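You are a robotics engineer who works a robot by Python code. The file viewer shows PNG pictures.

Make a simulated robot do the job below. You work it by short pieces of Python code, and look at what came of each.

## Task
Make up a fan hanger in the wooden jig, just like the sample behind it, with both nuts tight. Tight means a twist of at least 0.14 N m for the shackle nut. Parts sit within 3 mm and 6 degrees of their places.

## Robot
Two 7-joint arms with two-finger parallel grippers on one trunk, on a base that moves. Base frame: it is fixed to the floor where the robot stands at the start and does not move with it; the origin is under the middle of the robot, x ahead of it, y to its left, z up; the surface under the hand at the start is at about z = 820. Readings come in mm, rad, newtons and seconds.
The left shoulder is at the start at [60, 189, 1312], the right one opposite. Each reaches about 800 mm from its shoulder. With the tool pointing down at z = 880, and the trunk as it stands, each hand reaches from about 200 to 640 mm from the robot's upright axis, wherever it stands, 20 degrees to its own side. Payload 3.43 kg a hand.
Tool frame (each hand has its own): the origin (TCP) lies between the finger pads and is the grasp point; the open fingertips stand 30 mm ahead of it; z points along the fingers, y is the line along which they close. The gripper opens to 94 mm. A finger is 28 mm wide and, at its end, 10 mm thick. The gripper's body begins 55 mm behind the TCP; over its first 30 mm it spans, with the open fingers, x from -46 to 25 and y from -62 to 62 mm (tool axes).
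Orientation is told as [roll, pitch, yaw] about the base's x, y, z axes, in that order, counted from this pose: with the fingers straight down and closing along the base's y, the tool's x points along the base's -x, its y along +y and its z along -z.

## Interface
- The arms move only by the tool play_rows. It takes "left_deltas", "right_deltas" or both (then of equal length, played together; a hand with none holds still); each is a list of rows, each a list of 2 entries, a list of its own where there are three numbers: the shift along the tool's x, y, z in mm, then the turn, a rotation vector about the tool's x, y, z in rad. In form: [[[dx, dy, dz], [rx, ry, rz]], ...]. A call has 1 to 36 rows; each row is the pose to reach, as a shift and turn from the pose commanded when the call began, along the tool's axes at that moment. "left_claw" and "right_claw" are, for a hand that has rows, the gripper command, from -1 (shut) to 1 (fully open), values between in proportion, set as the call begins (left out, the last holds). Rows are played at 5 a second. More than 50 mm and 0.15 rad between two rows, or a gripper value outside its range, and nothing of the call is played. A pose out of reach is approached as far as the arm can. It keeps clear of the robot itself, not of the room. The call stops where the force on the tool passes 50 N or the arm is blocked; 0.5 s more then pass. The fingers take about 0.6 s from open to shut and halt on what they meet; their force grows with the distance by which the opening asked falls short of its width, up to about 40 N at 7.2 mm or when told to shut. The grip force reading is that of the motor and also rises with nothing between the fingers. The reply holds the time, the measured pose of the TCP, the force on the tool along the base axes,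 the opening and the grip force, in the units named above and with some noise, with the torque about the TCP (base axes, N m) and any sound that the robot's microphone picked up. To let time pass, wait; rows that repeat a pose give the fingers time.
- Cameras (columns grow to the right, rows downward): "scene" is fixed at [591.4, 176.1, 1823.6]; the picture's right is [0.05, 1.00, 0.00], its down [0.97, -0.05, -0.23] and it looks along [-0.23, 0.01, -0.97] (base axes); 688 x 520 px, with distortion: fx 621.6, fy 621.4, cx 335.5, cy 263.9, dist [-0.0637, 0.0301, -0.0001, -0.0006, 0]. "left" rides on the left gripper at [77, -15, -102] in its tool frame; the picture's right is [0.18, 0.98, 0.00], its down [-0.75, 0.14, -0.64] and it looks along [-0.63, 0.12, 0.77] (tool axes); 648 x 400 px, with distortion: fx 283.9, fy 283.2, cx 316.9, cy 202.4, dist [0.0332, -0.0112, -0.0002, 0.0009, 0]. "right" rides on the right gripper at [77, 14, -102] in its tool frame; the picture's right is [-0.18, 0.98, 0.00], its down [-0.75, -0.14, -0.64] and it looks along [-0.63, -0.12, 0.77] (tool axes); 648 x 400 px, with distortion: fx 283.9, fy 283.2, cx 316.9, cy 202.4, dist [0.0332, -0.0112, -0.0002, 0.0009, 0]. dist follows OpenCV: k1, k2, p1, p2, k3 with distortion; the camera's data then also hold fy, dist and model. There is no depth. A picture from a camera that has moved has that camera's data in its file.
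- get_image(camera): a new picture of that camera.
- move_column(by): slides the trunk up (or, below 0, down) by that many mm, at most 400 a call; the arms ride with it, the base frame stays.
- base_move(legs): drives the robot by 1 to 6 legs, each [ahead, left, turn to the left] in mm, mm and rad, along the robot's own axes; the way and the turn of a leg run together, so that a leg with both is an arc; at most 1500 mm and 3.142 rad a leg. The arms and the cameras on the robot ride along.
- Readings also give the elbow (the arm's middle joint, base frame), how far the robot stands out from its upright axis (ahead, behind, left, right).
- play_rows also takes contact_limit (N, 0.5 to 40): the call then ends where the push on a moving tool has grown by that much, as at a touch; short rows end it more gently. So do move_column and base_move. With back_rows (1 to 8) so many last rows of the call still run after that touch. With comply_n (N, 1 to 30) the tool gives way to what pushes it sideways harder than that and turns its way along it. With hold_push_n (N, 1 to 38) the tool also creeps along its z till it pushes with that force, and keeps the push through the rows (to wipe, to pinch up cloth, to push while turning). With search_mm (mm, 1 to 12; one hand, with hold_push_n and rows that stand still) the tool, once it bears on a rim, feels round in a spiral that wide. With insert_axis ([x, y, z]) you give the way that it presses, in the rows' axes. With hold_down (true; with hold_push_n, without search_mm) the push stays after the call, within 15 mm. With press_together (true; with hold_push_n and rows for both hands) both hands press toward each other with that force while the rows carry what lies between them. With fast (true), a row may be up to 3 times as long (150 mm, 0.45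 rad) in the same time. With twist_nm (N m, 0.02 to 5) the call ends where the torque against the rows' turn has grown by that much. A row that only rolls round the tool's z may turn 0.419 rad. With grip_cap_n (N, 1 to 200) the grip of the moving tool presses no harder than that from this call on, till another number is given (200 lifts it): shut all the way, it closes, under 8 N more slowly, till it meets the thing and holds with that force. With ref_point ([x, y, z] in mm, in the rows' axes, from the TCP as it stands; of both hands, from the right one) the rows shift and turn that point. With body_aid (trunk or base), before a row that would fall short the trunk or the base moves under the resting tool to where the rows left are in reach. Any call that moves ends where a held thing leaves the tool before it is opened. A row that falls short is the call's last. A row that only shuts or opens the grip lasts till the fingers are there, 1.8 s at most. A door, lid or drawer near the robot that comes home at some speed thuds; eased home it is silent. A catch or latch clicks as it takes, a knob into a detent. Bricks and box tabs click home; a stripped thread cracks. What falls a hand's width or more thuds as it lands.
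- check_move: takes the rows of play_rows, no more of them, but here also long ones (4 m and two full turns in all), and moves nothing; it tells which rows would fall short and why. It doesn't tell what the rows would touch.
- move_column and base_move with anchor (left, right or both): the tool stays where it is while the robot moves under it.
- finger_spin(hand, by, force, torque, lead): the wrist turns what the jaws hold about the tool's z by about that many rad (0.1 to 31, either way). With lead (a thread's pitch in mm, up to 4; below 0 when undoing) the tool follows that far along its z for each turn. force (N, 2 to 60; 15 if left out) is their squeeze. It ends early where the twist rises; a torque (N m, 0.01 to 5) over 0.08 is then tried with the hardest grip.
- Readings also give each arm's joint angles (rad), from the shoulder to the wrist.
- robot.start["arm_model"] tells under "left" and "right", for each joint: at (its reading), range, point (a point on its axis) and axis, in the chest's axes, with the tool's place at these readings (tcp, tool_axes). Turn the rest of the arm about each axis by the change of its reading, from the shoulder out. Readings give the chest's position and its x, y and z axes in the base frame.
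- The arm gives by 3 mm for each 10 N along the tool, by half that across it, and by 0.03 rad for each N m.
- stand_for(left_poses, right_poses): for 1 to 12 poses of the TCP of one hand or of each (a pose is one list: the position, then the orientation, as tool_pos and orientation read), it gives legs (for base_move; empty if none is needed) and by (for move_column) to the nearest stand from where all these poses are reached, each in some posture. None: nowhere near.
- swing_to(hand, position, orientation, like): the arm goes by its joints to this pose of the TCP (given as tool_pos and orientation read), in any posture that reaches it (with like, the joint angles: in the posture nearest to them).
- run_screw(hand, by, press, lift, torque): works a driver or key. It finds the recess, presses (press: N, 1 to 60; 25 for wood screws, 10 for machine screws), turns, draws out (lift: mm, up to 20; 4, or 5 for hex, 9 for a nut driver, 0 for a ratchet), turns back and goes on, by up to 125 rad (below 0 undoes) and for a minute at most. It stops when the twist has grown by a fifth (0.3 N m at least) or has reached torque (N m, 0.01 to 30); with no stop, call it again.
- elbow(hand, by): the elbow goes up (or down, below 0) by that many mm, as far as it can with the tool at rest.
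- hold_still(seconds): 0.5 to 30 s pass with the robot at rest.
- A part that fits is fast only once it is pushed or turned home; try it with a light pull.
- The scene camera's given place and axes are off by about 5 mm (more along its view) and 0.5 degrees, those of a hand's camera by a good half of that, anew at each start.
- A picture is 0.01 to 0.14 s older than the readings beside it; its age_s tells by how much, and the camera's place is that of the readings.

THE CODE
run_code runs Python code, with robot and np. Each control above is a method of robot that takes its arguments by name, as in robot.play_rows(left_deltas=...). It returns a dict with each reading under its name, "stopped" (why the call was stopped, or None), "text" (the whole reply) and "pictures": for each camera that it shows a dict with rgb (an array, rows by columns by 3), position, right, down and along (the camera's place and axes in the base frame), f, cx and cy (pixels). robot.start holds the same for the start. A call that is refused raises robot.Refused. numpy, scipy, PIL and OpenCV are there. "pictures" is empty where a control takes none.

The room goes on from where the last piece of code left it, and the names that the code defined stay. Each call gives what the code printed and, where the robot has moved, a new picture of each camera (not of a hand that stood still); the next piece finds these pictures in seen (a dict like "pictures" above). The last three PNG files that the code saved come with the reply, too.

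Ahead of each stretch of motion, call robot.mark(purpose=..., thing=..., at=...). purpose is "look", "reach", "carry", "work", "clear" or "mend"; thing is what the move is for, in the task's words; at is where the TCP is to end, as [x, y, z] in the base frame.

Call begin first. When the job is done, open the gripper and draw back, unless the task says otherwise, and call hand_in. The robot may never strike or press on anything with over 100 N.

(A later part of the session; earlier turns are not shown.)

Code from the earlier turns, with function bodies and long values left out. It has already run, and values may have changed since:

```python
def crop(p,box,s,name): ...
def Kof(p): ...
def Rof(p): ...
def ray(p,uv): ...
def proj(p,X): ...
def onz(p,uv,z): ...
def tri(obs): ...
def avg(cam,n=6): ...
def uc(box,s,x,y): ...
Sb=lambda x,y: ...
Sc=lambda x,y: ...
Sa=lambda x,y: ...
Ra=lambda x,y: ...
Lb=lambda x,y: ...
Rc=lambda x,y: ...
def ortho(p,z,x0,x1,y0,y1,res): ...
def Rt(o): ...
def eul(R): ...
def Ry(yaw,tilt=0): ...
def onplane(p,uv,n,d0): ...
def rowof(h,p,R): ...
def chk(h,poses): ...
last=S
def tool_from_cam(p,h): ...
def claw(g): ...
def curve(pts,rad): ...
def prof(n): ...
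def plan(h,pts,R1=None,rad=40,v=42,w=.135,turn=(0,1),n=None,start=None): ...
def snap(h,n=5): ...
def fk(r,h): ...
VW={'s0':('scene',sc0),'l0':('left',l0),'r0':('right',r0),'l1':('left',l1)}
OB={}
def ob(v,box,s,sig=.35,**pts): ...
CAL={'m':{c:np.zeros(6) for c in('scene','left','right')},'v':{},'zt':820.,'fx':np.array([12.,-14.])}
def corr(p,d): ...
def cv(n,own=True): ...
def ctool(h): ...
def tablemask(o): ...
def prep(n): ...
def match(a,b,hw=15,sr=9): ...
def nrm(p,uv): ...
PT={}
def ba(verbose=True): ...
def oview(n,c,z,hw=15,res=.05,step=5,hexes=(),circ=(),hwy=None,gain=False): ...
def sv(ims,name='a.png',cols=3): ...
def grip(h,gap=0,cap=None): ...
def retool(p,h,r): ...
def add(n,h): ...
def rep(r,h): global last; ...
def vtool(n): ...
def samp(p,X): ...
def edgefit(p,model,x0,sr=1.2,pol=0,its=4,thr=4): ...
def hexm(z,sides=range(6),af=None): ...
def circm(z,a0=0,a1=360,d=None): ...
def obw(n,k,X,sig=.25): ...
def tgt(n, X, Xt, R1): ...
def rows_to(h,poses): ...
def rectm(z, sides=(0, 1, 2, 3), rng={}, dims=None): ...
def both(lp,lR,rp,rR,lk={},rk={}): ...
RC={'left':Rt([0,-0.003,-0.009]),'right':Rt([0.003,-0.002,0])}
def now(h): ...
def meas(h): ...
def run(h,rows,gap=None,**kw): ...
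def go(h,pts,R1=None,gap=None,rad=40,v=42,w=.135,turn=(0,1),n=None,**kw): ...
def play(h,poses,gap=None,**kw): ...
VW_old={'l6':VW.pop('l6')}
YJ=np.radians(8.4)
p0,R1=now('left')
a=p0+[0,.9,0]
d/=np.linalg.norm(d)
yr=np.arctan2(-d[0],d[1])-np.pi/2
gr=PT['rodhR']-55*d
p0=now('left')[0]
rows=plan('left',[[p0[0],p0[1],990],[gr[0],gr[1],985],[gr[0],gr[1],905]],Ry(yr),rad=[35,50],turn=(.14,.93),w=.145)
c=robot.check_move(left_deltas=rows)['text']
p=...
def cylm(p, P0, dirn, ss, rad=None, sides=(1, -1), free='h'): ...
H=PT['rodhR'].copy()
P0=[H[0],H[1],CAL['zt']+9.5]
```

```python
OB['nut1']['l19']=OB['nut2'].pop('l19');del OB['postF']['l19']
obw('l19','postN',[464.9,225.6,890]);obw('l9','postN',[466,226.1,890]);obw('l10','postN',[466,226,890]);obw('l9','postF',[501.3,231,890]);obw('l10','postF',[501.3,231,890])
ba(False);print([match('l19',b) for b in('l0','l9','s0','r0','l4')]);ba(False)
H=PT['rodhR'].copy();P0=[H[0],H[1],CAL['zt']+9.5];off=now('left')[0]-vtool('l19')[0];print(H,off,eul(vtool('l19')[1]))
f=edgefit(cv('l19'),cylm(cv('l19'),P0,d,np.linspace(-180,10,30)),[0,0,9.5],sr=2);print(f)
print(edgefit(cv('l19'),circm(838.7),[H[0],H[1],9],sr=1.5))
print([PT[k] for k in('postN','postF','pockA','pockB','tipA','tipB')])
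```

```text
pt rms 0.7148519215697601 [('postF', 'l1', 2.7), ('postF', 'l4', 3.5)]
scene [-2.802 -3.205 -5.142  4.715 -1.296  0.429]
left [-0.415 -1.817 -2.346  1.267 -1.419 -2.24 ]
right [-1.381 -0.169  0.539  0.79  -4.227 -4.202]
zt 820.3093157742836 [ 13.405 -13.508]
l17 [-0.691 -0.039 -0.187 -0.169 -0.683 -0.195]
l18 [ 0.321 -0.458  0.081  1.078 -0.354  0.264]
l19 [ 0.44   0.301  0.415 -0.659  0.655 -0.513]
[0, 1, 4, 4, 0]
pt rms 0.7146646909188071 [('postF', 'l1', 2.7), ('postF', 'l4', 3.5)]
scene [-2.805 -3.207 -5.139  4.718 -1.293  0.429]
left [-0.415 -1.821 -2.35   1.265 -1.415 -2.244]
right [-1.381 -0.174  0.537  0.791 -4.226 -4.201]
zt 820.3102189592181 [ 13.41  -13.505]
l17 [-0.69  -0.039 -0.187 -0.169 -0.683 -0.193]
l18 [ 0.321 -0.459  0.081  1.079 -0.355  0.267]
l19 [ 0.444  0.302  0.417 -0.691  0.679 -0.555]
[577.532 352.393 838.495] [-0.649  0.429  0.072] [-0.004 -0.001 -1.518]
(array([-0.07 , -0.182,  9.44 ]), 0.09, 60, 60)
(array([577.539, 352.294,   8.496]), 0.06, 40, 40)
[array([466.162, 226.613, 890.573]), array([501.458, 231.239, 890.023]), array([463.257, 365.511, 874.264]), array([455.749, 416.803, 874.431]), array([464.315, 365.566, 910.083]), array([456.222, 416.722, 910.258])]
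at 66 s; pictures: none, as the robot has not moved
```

```python
del OB['postF']['l1'],OB['postF']['l4']
gr=np.array([577.5,352.3,0])-55*d+[.07,0,0];g=np.array([gr[0],gr[1],853.5])+off
go('left',[g+[0,0,22],g],RC['left'],gap=30,v=17,rad=10)
p=add('l20','left')
t,R=vtool('l20');f=edgefit(cv('l20'),cylm(cv('l20'),[t[0],t[1],CAL['zt']+9.5],d,np.linspace(-60,50,30)),[0,0,9.5],sr=2);print(f)
if abs(f[0][0])<.7:
    grip('left')
    p=add('l21','left');t,R=vtool('l21')
    f=edgefit(cv('l21'),cylm(cv('l21'),t*[1,1,0]+[0,0,CAL['zt']+9.5]+55*d,d,np.linspace(-35,5,30)),[0,0,9.5],sr=2);print(f,t+55*d)
    print(edgefit(cv('l21'),circm(838.7),[577.5,352.3,8.6],sr=1.5))
crop(p,(200,0,450,260),4,'a.png')
```

```text
t 67.1 stopped: None | [580.4, 298.6, 853.5] [-0.006, -0.002, -1.519] F [-0.5, 0.9, -0.4] T [0.01, 0.02, 0.01] gap 29.7 grip 0.0 chest [2.7, 0.7, 1312.7]
{"left joints allow a turn about the tool's z of": [1.222, -4.712]}
(array([ 0.116, -0.071,  9.466]), 0.1, 60, 60)
t 68.1 stopped: None | [580.0, 298.9, 853.1] [-0.002, 0.0, -1.519] F [-0.6, 0.1, 0.5] T [-0.35, 0.0, -0.14] gap 18.2 grip 40.3 chest [2.7, 0.6, 1312.6]
{'left_mean force': [-0.07, -0.07, 0.16], 'right_mean force': [0.08, 0.2, -0.05], "left joints allow a turn about the tool's z of": [1.222, -4.712]}
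(array([-0.27 , -0.159,  9.499]), 0.06, 60, 60) [577.202 353.829 853.1  ]
(array([576.904, 353.33 ,   8.47 ]), 0.11, 40, 40)
at 68 s; pictures: scene, left, a.png
```

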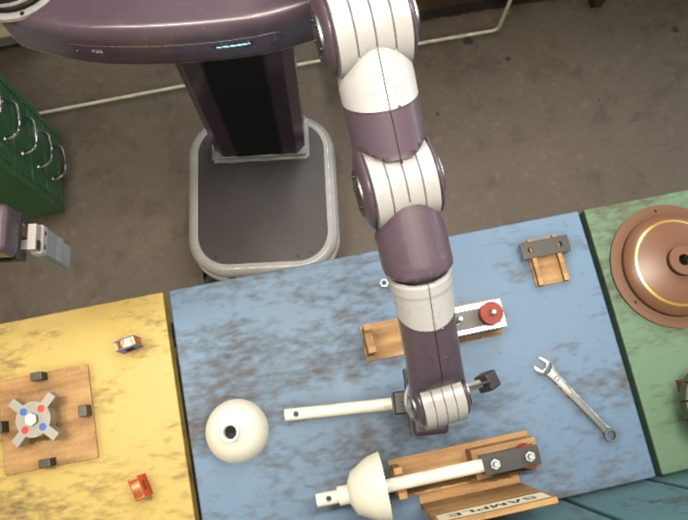

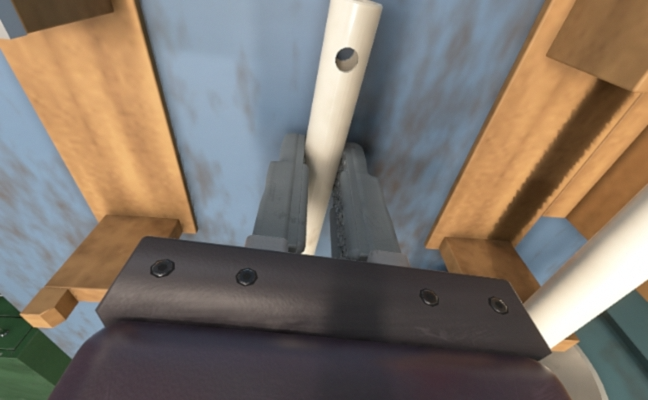

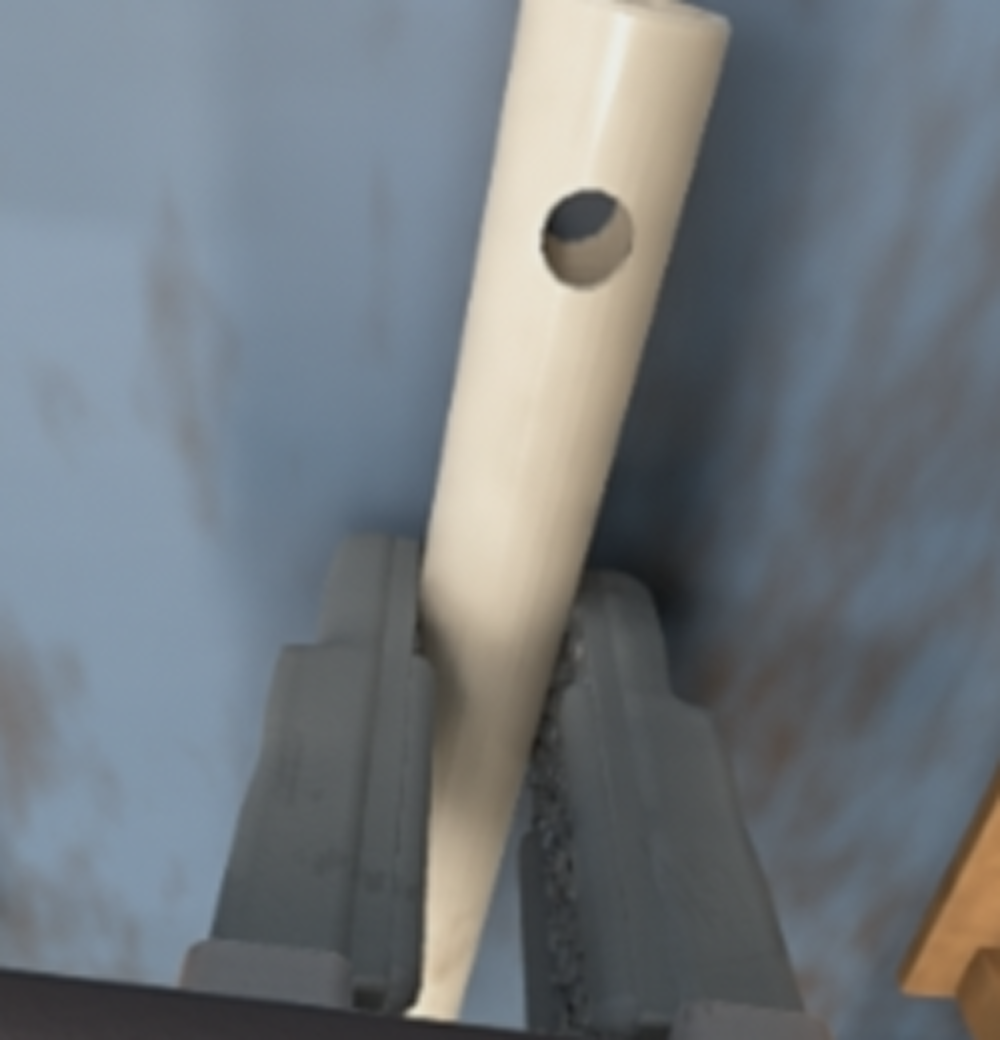

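```python
u=np.array([-np.sin(YJ),np.cos(YJ),0]);nj=np.array([np.cos(YJ),np.sin(YJ),0])
A=np.array([463.8,365.4,0]);g=A-54.5*u
robot.mark(purpose='carry',thing='down rod',at=[g[0],g[1],909.5])
p0=now('left')[0]
go('left',[[p0[0],p0[1],975],[g[0],g[1],982],[g[0],g[1],957]],Rt([-.002,0,YJ-np.pi/2]),rad=[50,22],v=32,turn=(.2,.9))
p=add('l22','left');crop(p,(180,0,480,260),4.5,'a.png')
```

```text
t 70.4 stopped: None | [471.8, 310.5, 959.4] [-0.001, 0.004, -1.423] F [-0.3, -0.4, -1.9] T [0.11, 0.0, -0.01] gap 18.2 grip 39.9 chest [2.8, 0.8, 1312.7]
{"left joints allow a turn about the tool's z of": [1.222, -4.712]}
at 70 s; pictures: scene, left, a.png
```

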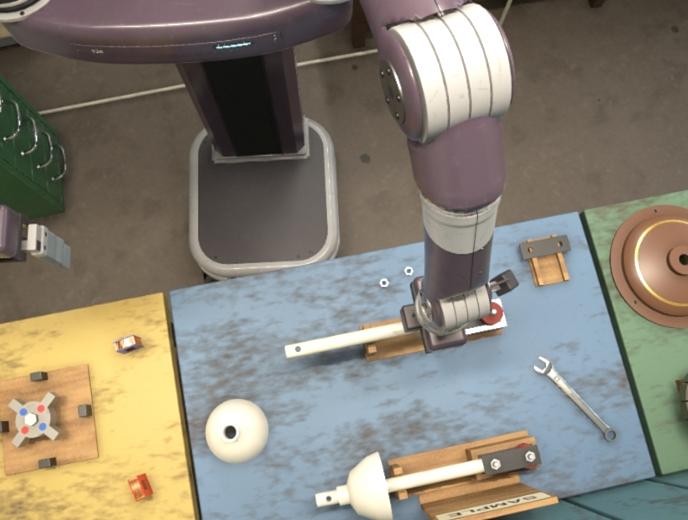

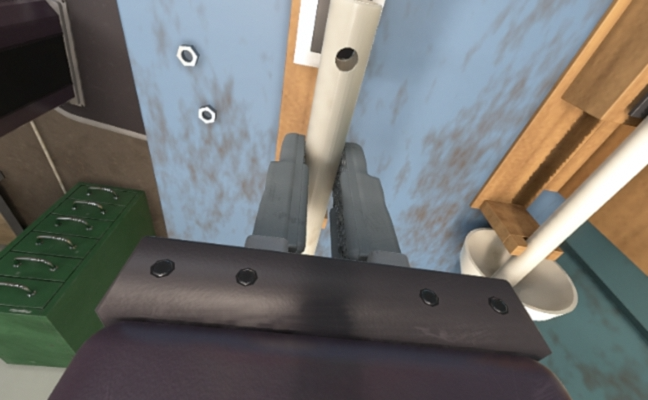

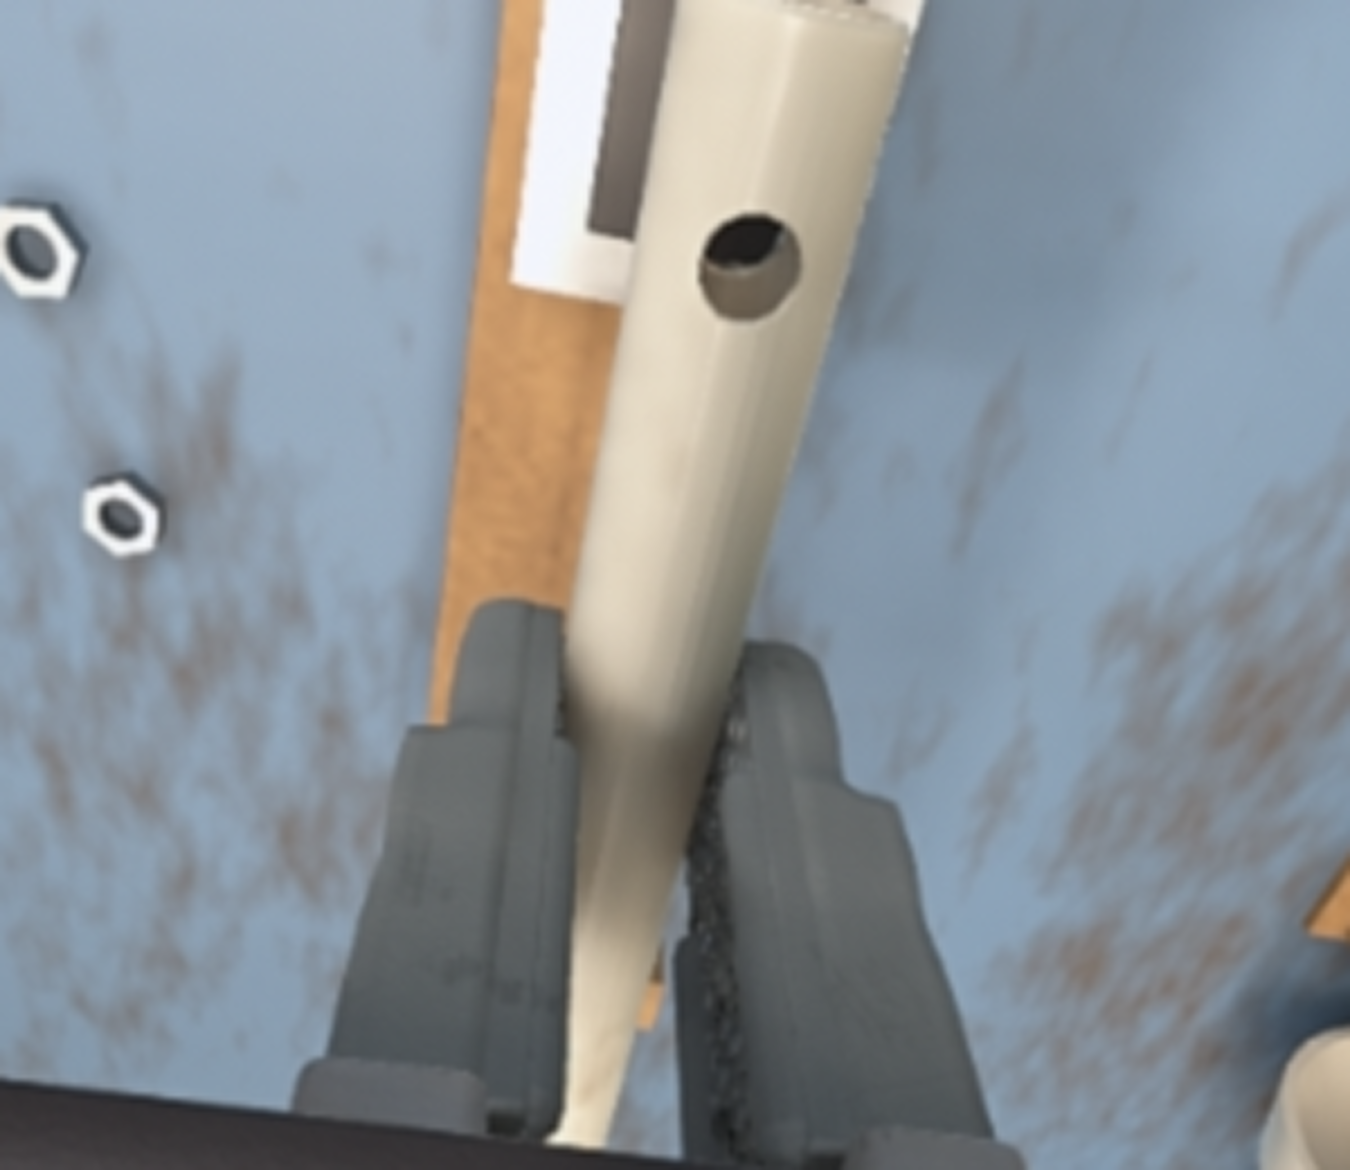

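```python
VW_old['l20']=VW.pop('l20')
ob('l22',(180,0),4.5,blkNL=(511,283),nut2=(30,252),nut1=(121,517))
print([match('l22',b) for b in('l0','l9','s0','r0','l19')],[match('l21',b) for b in('s0','l19','l22')]);ba(False)
t,R=vtool('l22');dz=vtool('l21')[0][2]-CAL['zt'];zl=t[2]-dz;print(t,eul(R),eul(vtool('l21')[1]),dz,zl)
h=edgefit(cv('l22'),circm(zl+18.4),[*(t+54.5*u)[:2],8.6],sr=1.5);print(h)
print(edgefit(cv('l22'),cylm(cv('l22'),[h[0][0],h[0][1],zl+9.5],u,np.linspace(-35,5,30)),[0,0,9.5],sr=2))
print([PT[k] for k in('blkNL','pockA','tipA','pockB','tipB','postN','postF')],onz(cv('l22'),OB['blkNL']['l22'][0],PT['blkNL'][2]))
def scene(): return corr(avg('scene'),CAL['m']['scene'])
s=scene();print(edgefit(s,cylm(s,[h[0][0],h[0][1],zl+9.5],u,np.linspace(-255,-160,30)),[0,0,9.5],sr=2.5),edgefit(s,circm(zl+18.4),[*(np.r_[h[0][:2],0]-244*u)[:2],8.6],sr=2.5),np.r_[h[0][:2],0]-244*u)
```

```text
[4, 2, 14, 12, 9] [0, 0, 1]
pt rms 0.6378743578789816 []
scene [-2.455 -3.361 -5.201  4.529 -1.573  0.46 ]
left [-0.387 -1.834 -2.269  1.078 -1.472 -2.346]
right [-1.359 -0.162  0.523  0.73  -4.29  -4.23 ]
zt 820.2744056304593 [ 13.38  -13.521]
l19 [ 0.63   0.279  0.306 -0.647  0.426 -0.157]
l21 [-0.  0. -0. -0.  0.  0.]
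l22 [ 0.017  0.121  0.424 -0.786 -0.516 -1.262]
[471.893 310.062 959.213] [-0.002  0.003 -1.422] [-0.002  0.    -1.519] 32.82559436954068 926.3877804005725
(array([463.479, 363.969,   8.278]), 0.13, 40, 40)
(array([0.239, 0.202, 9.435]), 0.18, 60, 60)
[array([445.443, 338.482, 873.441]), array([463.27 , 365.566, 874.261]), array([464.323, 365.617, 910.081]), array([455.772, 416.85 , 874.391]), array([456.297, 416.805, 910.173]), array([466.234, 226.65 , 890.525]), array([501.34 , 231.647, 890.523])] [445.273 338.226 873.441]
(array([ 0.317, -0.12 ,  9.106]), 0.2, 60, 60) (array([500.073, 122.947,   8.07 ]), 0.12, 40, 40) [499.123 122.586   0.   ]
at 70 s; pictures: none, as the robot has not moved
```

```python
p0,R1=now('left');a=p0+[0.05,1.1,0]
play('left',[(a-[0,0,d_],R1) for d_ in(5,10,14,17,20,24,28,31,34,37,41,45,48,50.3)],contact_limit=4)
p=retool(snap('left'),'left',last);crop(p,(180,0,480,260),4.5,'a.png')
```

```text
t 73.9 stopped: stopped in row 14 (left hand): the force on the tool changed by as much as was asked; the commanded pose now lies on the row's line, as far along as the tool got | [470.5, 311.9, 909.6] [-0.001, 0.002, -1.423] F [-0.2, 0.4, -1.1] T [0.1, 0.02, 0.01] gap 18.2 grip 40.0 chest [2.5, 0.8, 1312.7]
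{"left joints allow a turn about the tool's z of": [1.222, -4.712], 'stopped in row 14 (left hand)': "the force on the tool changed by as much as was asked; the commanded pose now lies on the row's line, as far along as the tool got"}
at 74 s; pictures: scene, left, a.png
```

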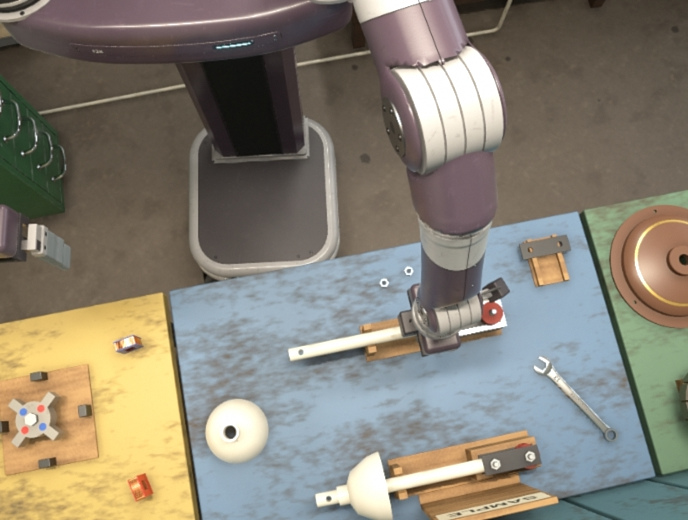

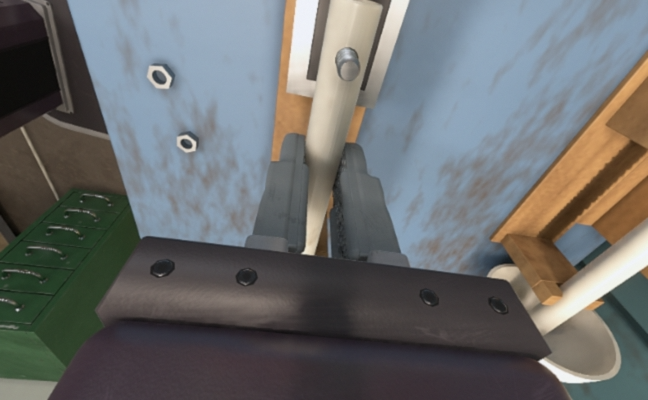

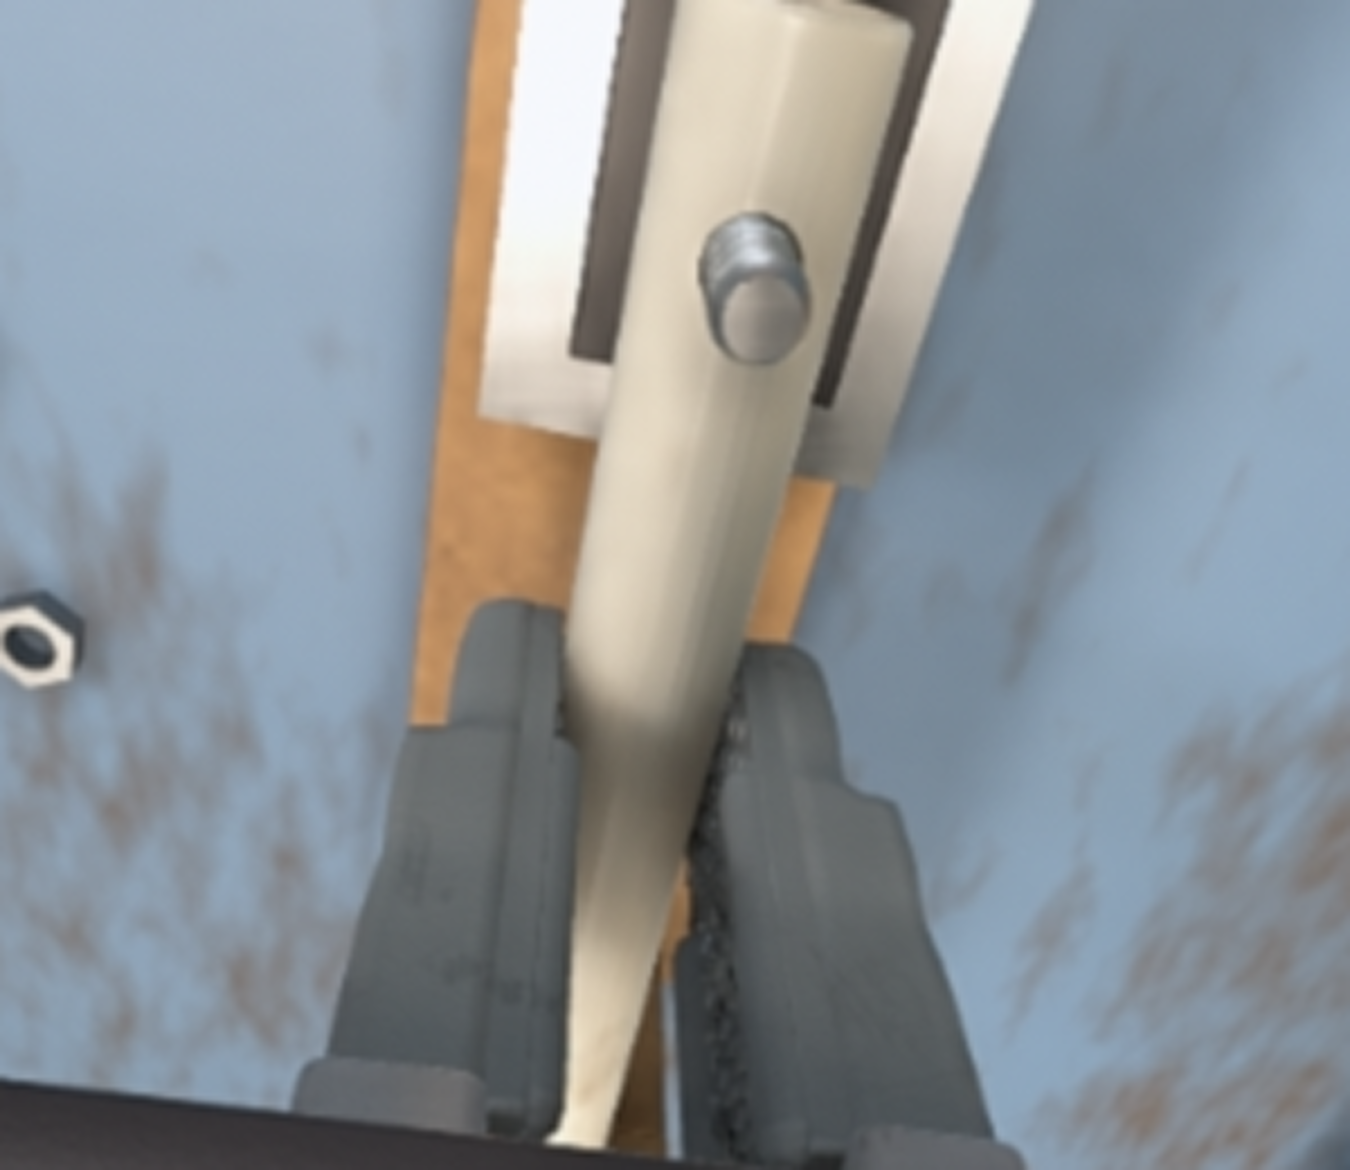

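```python
VW['l23']=('left',p);VW_old['l21']=VW.pop('l21')
ob('l23',(180,0),4.5,blkNL=(478,415),blkFL=(872,489),nut1=(28,648),tipA=(761,318))
robot.mark(purpose='clear',thing='down rod',at=list(last['left_tool_pos']))
grip('left',40)
c1=np.mean([PT['p1'+k] for k in('a','b','c','d','h1','h2')],0);print(c1)
g=c1-1.3*u
robot.mark(purpose='reach',thing='upper shackle plate',at=[g[0],g[1],859.5])
p0=now('left')[0]
go('left',[[p0[0],p0[1],975],[g[0]+20,g[1]-38,965],[g[0],g[1],895]],None,rad=[30,45])
p=add('l24','left');crop(p,(180,0,480,220),5,'a.png')
s=scene();crop(s,(270,270,530,390),6,'b.png')
```

```text
t 75.0 stopped: None | [471.4, 311.3, 910.1] [-0.003, 0.002, -1.423] F [0.0, 0.2, -0.9] T [0.02, 0.0, -0.01] gap 40.4 grip 0.1 chest [2.2, 0.6, 1312.7]
{'left_mean force': [0.1, -0.03, -0.16], 'right_mean force': [-0.01, -0.26, -0.03], "left joints allow a turn about the tool's z of": [1.222, -4.712]}
[341.564 534.455 834.781]
t 77.7 stopped: None | [340.9, 535.1, 894.1] [-0.005, 0.0, -1.421] F [0.3, 0.6, 0.5] T [-0.02, 0.0, -0.02] gap 40.4 grip 0.1 chest [2.4, 1.0, 1312.8]
{"left joints allow a turn about the tool's z of": [0.698, -5.236]}
at 78 s; pictures: scene, left, a.png, b.png
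```

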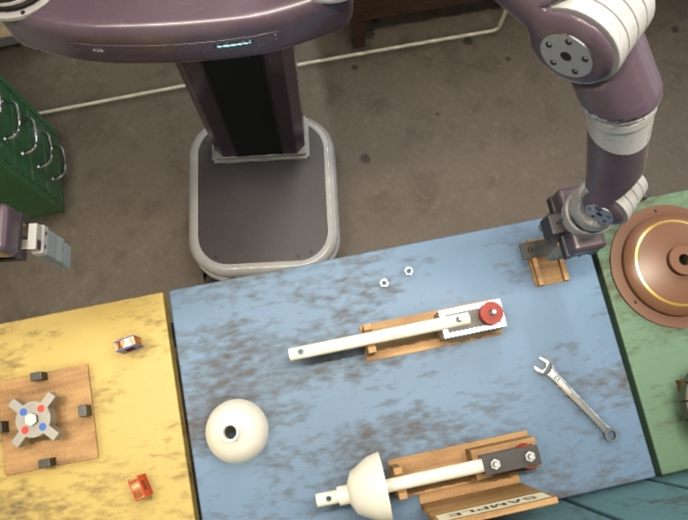

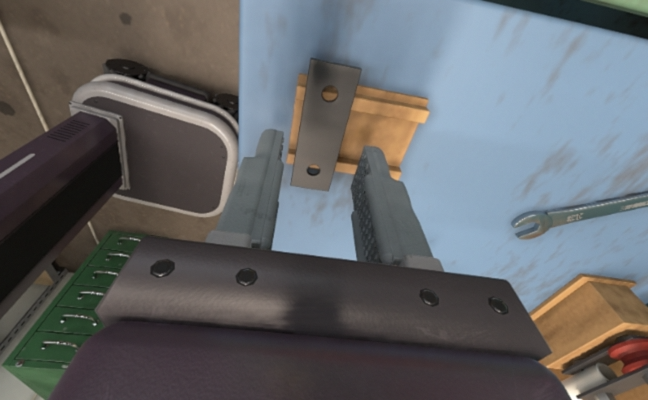

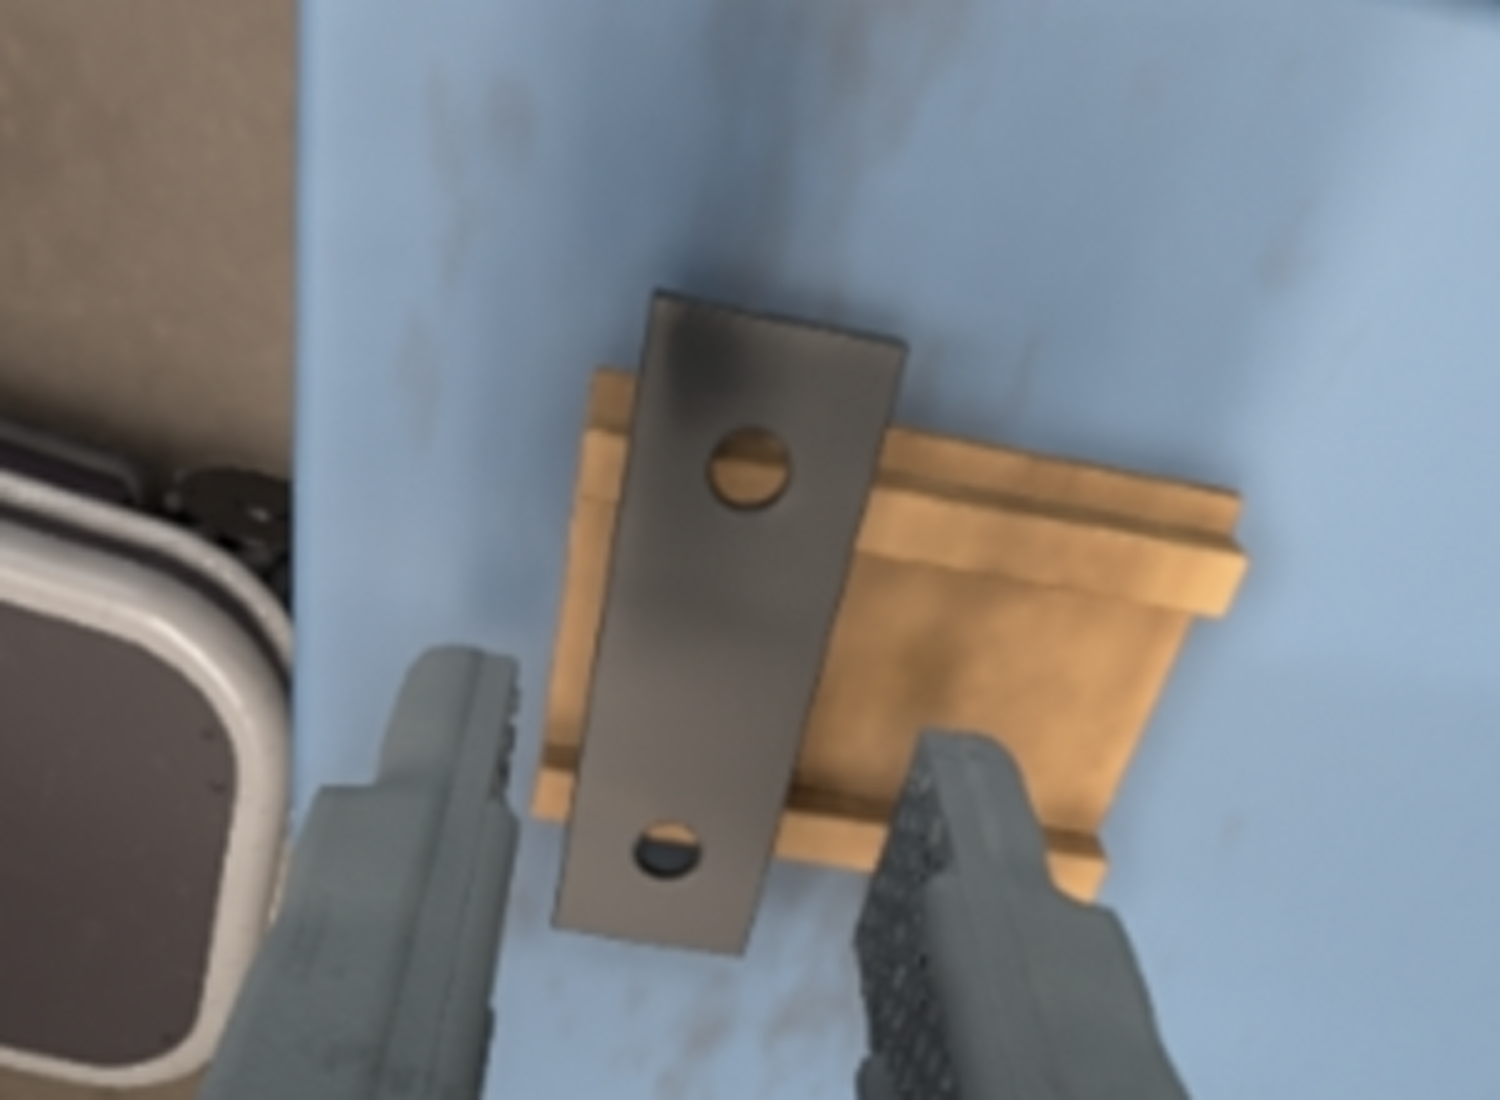

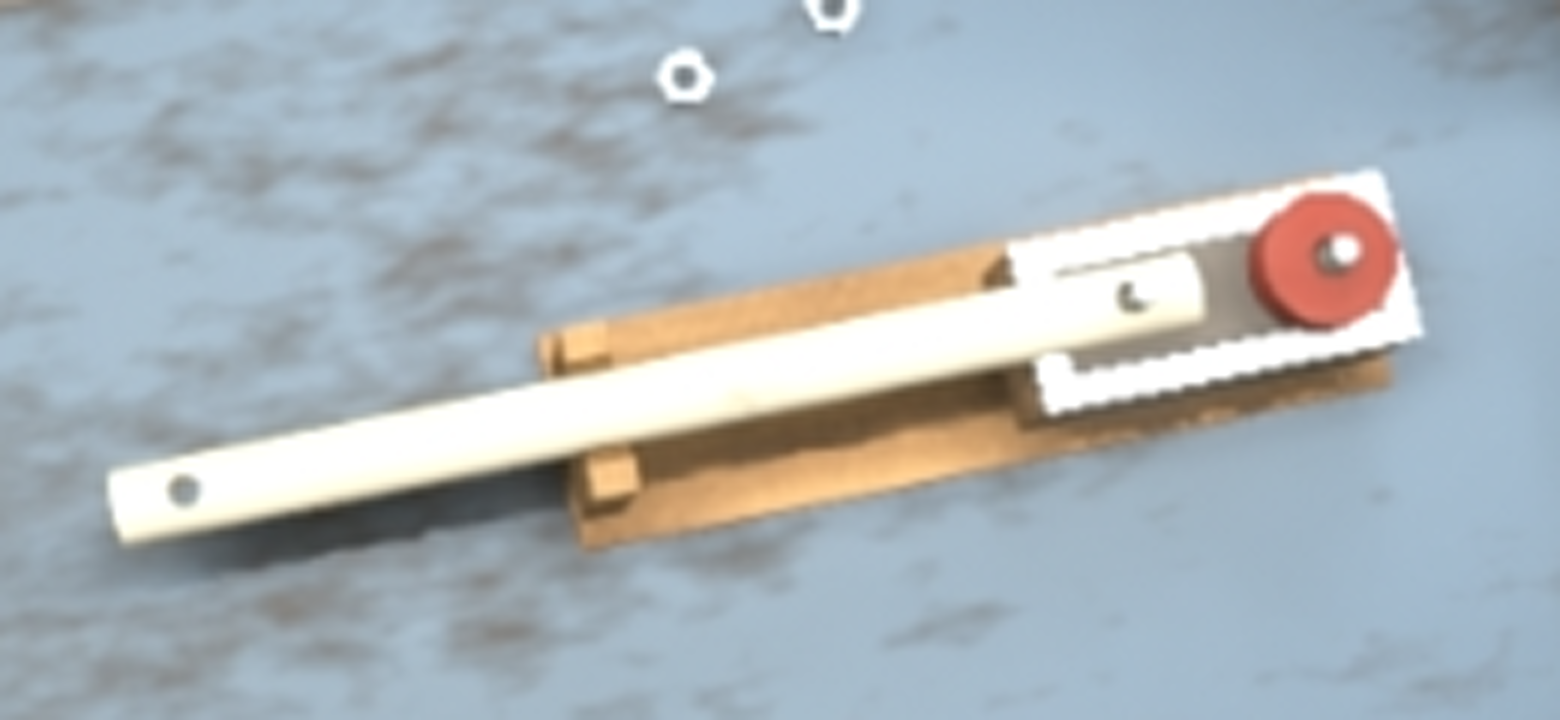

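```python
ob('l24',(180,0),5,p1b=(655,294),p1c=(908,348),p1d=(743,956),p1a=(554,925),p1h2=(749,468),p1h1=(667,850))
ob('s0',(420,280),12,sig=.25,tipA=(492,462),tipB=(890,380))
print([match('l24',b) for b in('l0','s0','l11')],[match('l23',b) for b in('s0','l22','r0')]);ba(False)
c1=np.mean([PT['p1'+k] for k in('a','b','c','d','h1','h2')],0);off=now('left')[0]-vtool('l24')[0];print(c1,off,PT['tipA'],PT['tipB'])
for xy in((585,494),(860,550),(1222,617),(545,768),(785,812),(1105,858)):
    X=onz(cv('l24'),uc((180,0),5,*xy),c1[2]-2.5)-c1;print(round(X@u,1),round(X@nj,1))
print(edgefit(cv('l24'),rectm(c1[2]),[c1[0],c1[1],8.5,28,84],sr=1))
```

```text
[24, 21, 1] [5, 39, 2]
pt rms 0.6433044571079563 []
scene [-2.468 -3.873 -5.382  4.059 -1.479  0.689]
left [-0.279 -1.932 -2.194  0.83  -1.738 -2.106]
right [-1.367 -0.254  0.436  0.736 -4.468 -4.061]
zt 820.0282532594356 [ 13.444 -13.458]
l22 [-0.041 -0.072  0.415 -0.806 -0.413 -1.182]
l23 [ 1.286  0.977 -0.397 -1.009 -0.69  -0.547]
l24 [-0.271  0.613  0.314 -0.714 -0.534  1.4  ]
[341.553 534.663 834.601] [ 0.073  0.815 -0.213] [463.428 365.756 910.969] [456.196 416.875 910.119]
18.8 -17.8
18.3 15.1
18.3 60.4
-17.8 -18.0
-18.5 14.7
-17.5 59.6
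(array([341.507, 534.639,   8.368,  28.132,  84.308]), 0.28, 63, 64)
at 78 s; pictures: none, as the robot has not moved
```

```python
g=c1-1.3*u+[0,0,24.7]+off
go('left',[g+[0,0,16],g],None,v=14,rad=8)
add('l25','left')
grip('left')
M=(PT['tipA']+PT['tipB'])/2;g=M-1.3*u
robot.mark(purpose='carry',thing='upper shackle plate',at=[g[0],g[1],923])
p0=now('left')[0]
go('left',[[p0[0],p0[1],968],[g[0],g[1],975],[g[0],g[1],951]],None,rad=[50,22],v=36)
p=add('l26','left');crop(p,(200,0,460,250),5,'a.png');crop(VW['l25'][1],(200,50,460,250),5,'b.png')
```

```text
t 78.9 stopped: None | [342.5, 532.4, 860.3] [-0.005, 0.002, -1.421] F [-0.3, -0.1, 1.0] T [-0.01, -0.01, -0.03] gap 40.4 grip 0.1 chest [2.4, 0.9, 1312.8]
{"left joints allow a turn about the tool's z of": [0.698, -5.236]}
t 79.4 stopped: None | [342.4, 532.3, 859.9] [-0.007, 0.0, -1.421] F [-0.3, -0.2, -0.8] T [0.0, 0.02, 0.01] gap 26.9 grip 40.1 chest [2.5, 1.0, 1312.8]
{'left_mean force': [-0.4, -0.31, -0.05], 'right_mean force': [-0.29, -0.11, 0.08], "left joints allow a turn about the tool's z of": [0.698, -5.236]}
t 82.1 stopped: None | [461.3, 390.5, 951.0] [-0.005, 0.002, -1.421] F [-0.3, -0.9, -0.7] T [0.03, -0.01, 0.01] gap 26.9 grip 40.2 chest [2.9, 0.5, 1312.8]
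{"left joints allow a turn about the tool's z of": [1.047, -4.887]}
at 82 s; pictures: scene, left, a.png, b.png
```

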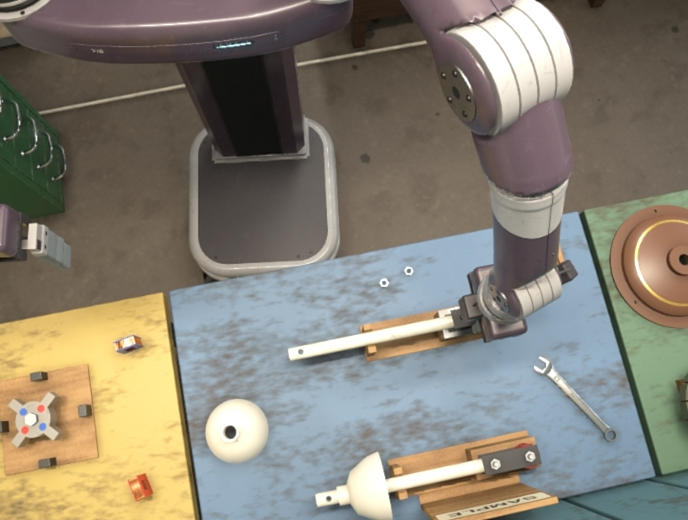

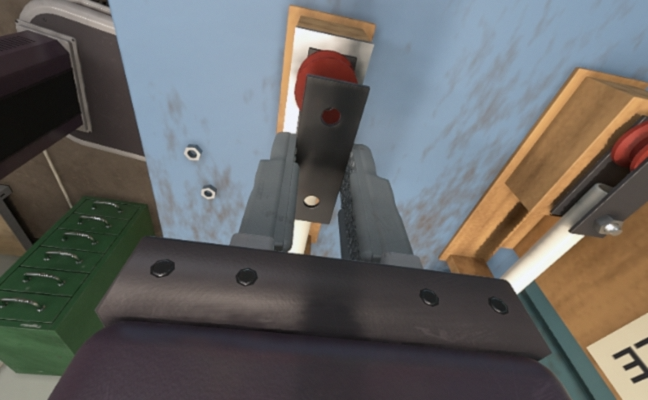

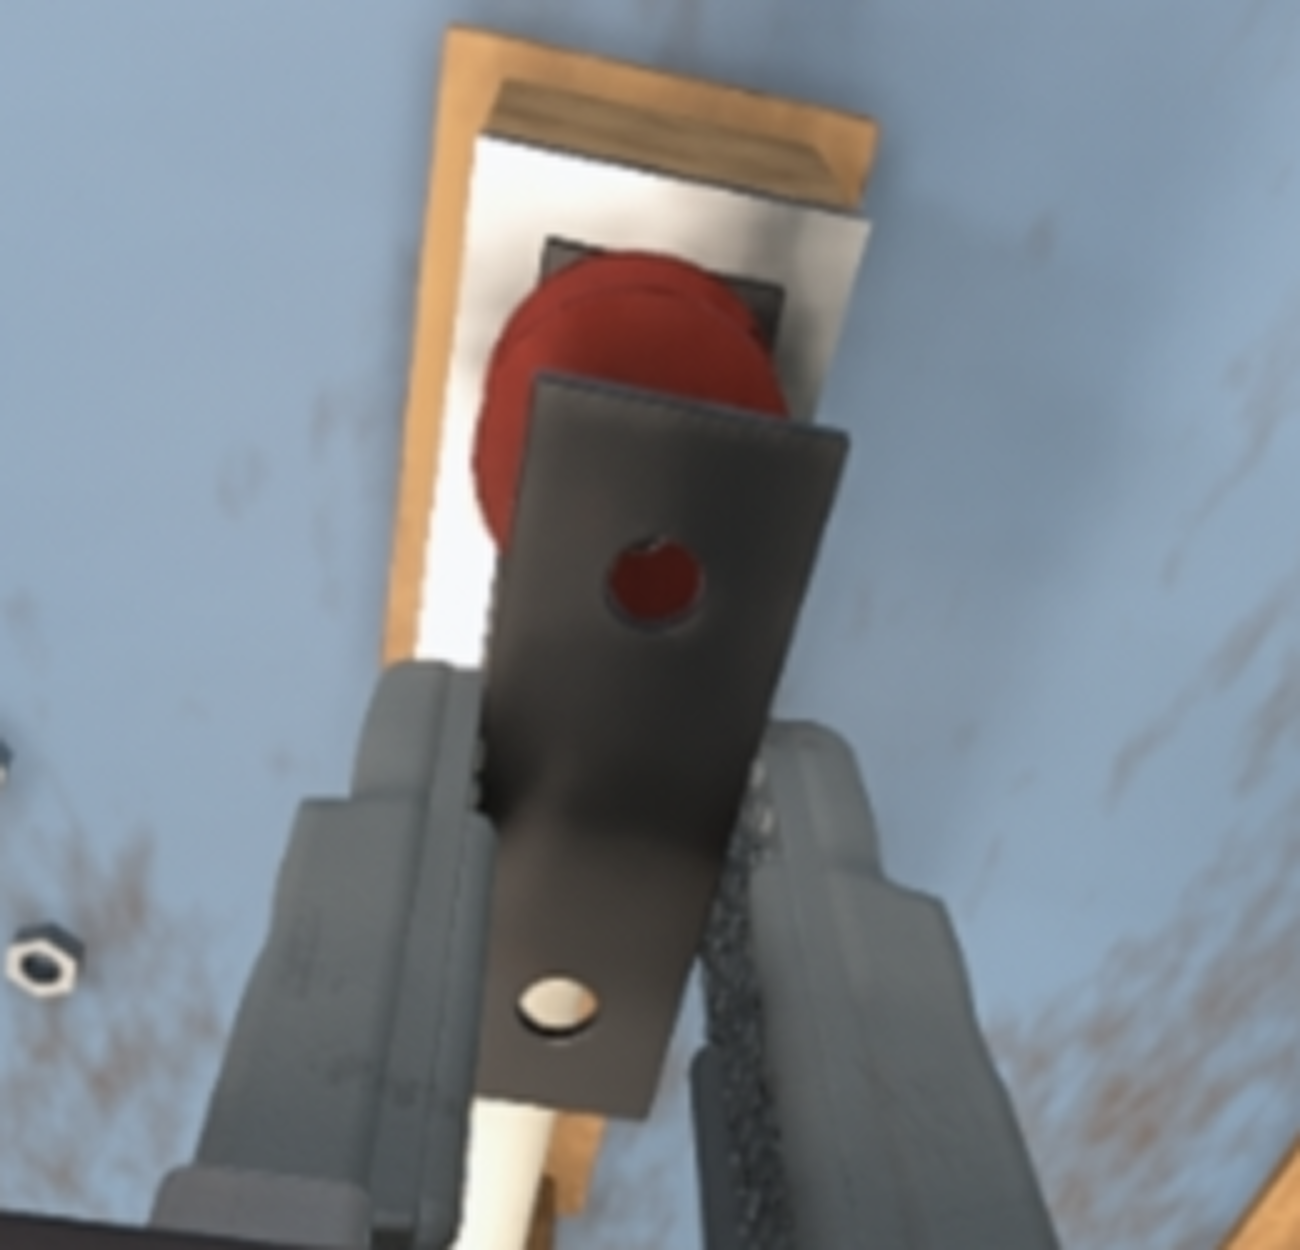

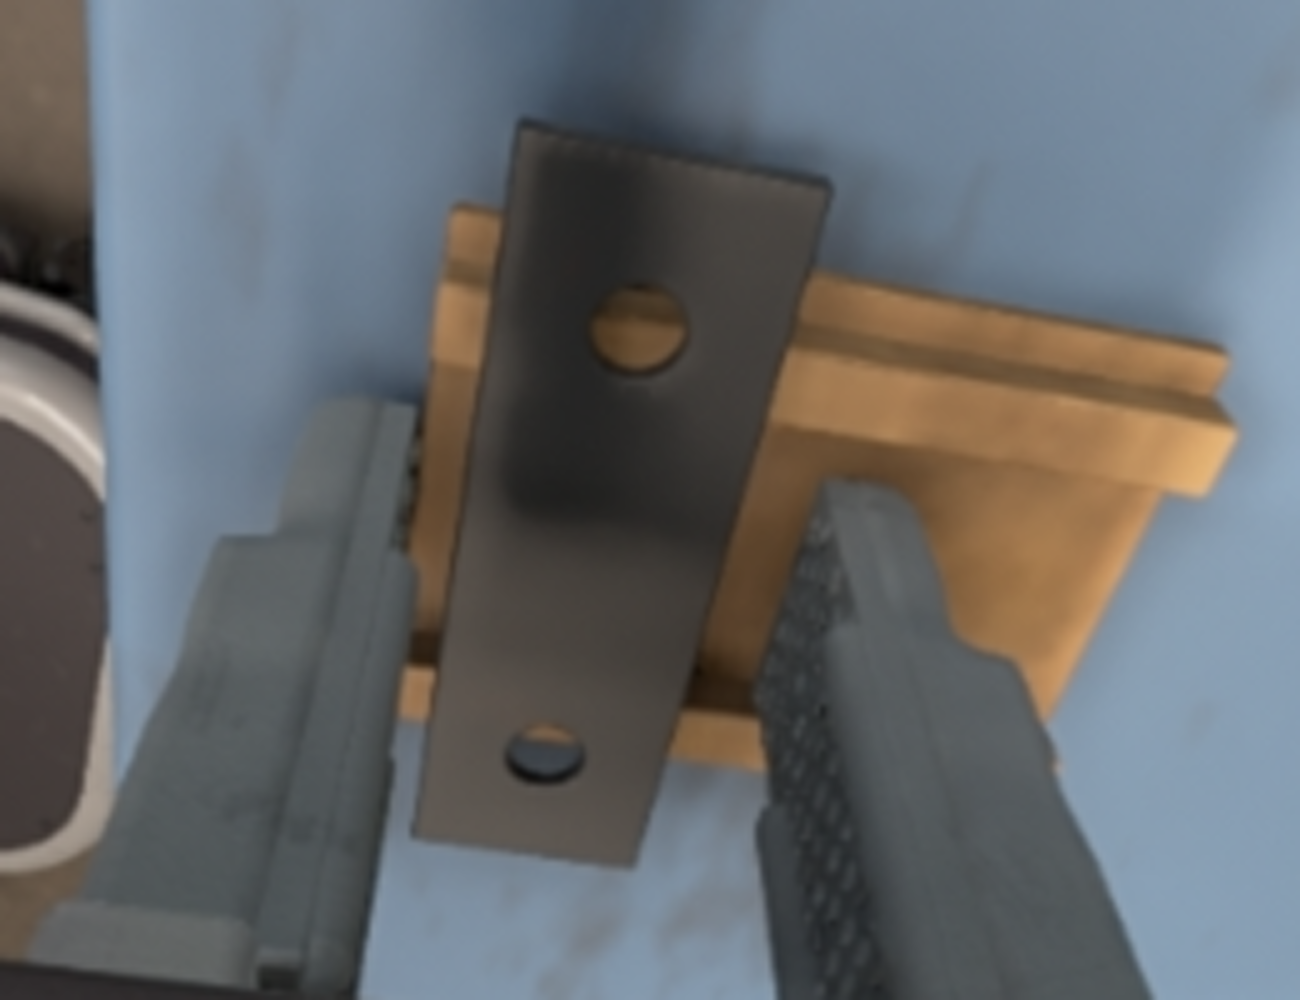

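```python
ob('l25',(200,50),5,p1b=(521,127),p1c=(833,190),p1d=(634,868),p1a=(414,834),p1h2=(639,329),p1h1=(545,755))
ob('l26',(200,0),5,blkNR=(477,136),blkFR=(872,221),baseNR=(446,28),nut1=(42,968))
print([match('l26',b) for b in('l0','s0','l22','l23')]);ba(False)
c1=np.mean([PT['p1'+k] for k in('a','b','c','d','h1','h2')],0)
t,R=vtool('l26');dz=vtool('l25')[0][2]-c1[2];z=t[2]-dz;print(t,dz,z)
print([onz(cv('l26'),uc((200,0),5,*xy),z) for xy in((558,1008),(655,583))],PT['tipA'],PT['tipB'])
print(edgefit(cv('l26'),circm(z-1.25),[*PT['tipA'][:2],8],sr=2))
print(edgefit(cv('l26'),rectm(z,rng={0:(.1,.45),2:(.15,.45),3:(-.3,.4)}),[M[0],M[1],8.5,28,84],sr=1.5))
print([onz(cv('l26'),OB[k]['l26'][0],PT[k][2])-PT[k] for k in('blkNR','blkFR')])
```

```text
[24, 25, 19, 20]
pt rms 0.6714444063861705 []
scene [-2.239 -4.152 -5.392  3.828 -1.698  0.417]
left [-0.284 -1.998 -2.234  0.762 -1.545 -2.266]
right [-1.389 -0.26   0.404  0.666 -4.294 -4.284]
zt 820.086076094831 [ 13.507 -13.423]
l24 [-0.416  0.724  0.258 -0.672 -0.65   1.144]
l25 [ 0.739 -0.768  0.33   0.747  0.461  0.204]
l26 [-0.284  0.021  0.601 -0.975 -0.516  1.636]
[461.137 389.911 950.633] 24.790176097663448 925.8427073463714
[array([464.708, 365.665, 925.843]), array([457.064, 417.405, 925.843])] [463.326 365.79  911.025] [456.085 416.895 910.173]
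(array([464.665, 365.328,   7.711]), 0.22, 40, 40)
(array([461.246, 391.773,   8.464,  27.242,  85.   ]), 0.36, 64, 64)
[array([-0.073, -0.26 ,  0.   ]), array([0.293, 0.04 , 0.   ])]
at 82 s; pictures: none, as the robot has not moved
```

```python
p0,R1=now('left');a=p0+[-.95,-.25,0]
play('left',[(a-[0,0,d_],R1) for d_ in(5,9,12,15,18,22,25,27,28.5)],contact_limit=4)
p=add('l27','left');crop(p,(200,20,460,270),5,'a.png')
for k in('nut1','nut2'):
    print(k,PT[k])
    for n in('l1','l2','l22','l23'):
        best=min([edgefit(cv(n),hexm(PT[k][2]),[*PT[k][:2],a0,13],pol=-1) for a0 in(0,20,40)],key=lambda f:f[1]+(42-f[2])*.02);print(n,best,edgefit(cv(n),circm(PT[k][2]),[*PT[k][:2],8.3],pol=1)[0])
crop(VW['l26'][1],(520,90,648,300),6,'b.png')
```

```text
t 84.4 stopped: None | [459.2, 390.6, 923.0] [-0.007, 0.0, -1.421] F [-0.3, 0.0, -0.6] T [-0.03, 0.0, -0.01] gap 26.9 grip 40.5 chest [2.8, 0.3, 1311.3]
{"left joints allow a turn about the tool's z of": [1.047, -4.887]}
nut1 [386.518 262.325 826.415]
l1 (array([386.636, 262.161,  31.024,  13.287]), 0.05, 42, 42) [386.613 262.159   8.227]
l2 (array([386.531, 262.281,  31.013,  13.137]), 0.07, 42, 42) [386.559 262.264   8.343]
l22 (array([386.672, 262.228,  31.185,  13.381]), 0.11, 42, 42) [386.687 262.279   8.056]
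l23 (array([386.622, 262.318,  31.16 ,  13.21 ]), 0.06, 42, 42) [386.611 262.267   8.148]
nut2 [368.579 304.478 826.513]
l1 (array([368.677, 304.387,  17.051,  13.31 ]), 0.07, 42, 42) [368.719 304.416   8.193]
l2 (array([368.627, 304.512,  16.585,  13.195]), 0.06, 42, 42) [368.645 304.534   8.319]
l22 (array([368.824, 304.363,  16.511,  13.278]), 0.07, 42, 42) [368.816 304.425   8.231]
l23 (array([368.873, 304.477,  16.708,  13.26 ]), 0.07, 42, 42) [368.853 304.54    8.347]
at 84 s; pictures: scene, left, a.png, b.png
```

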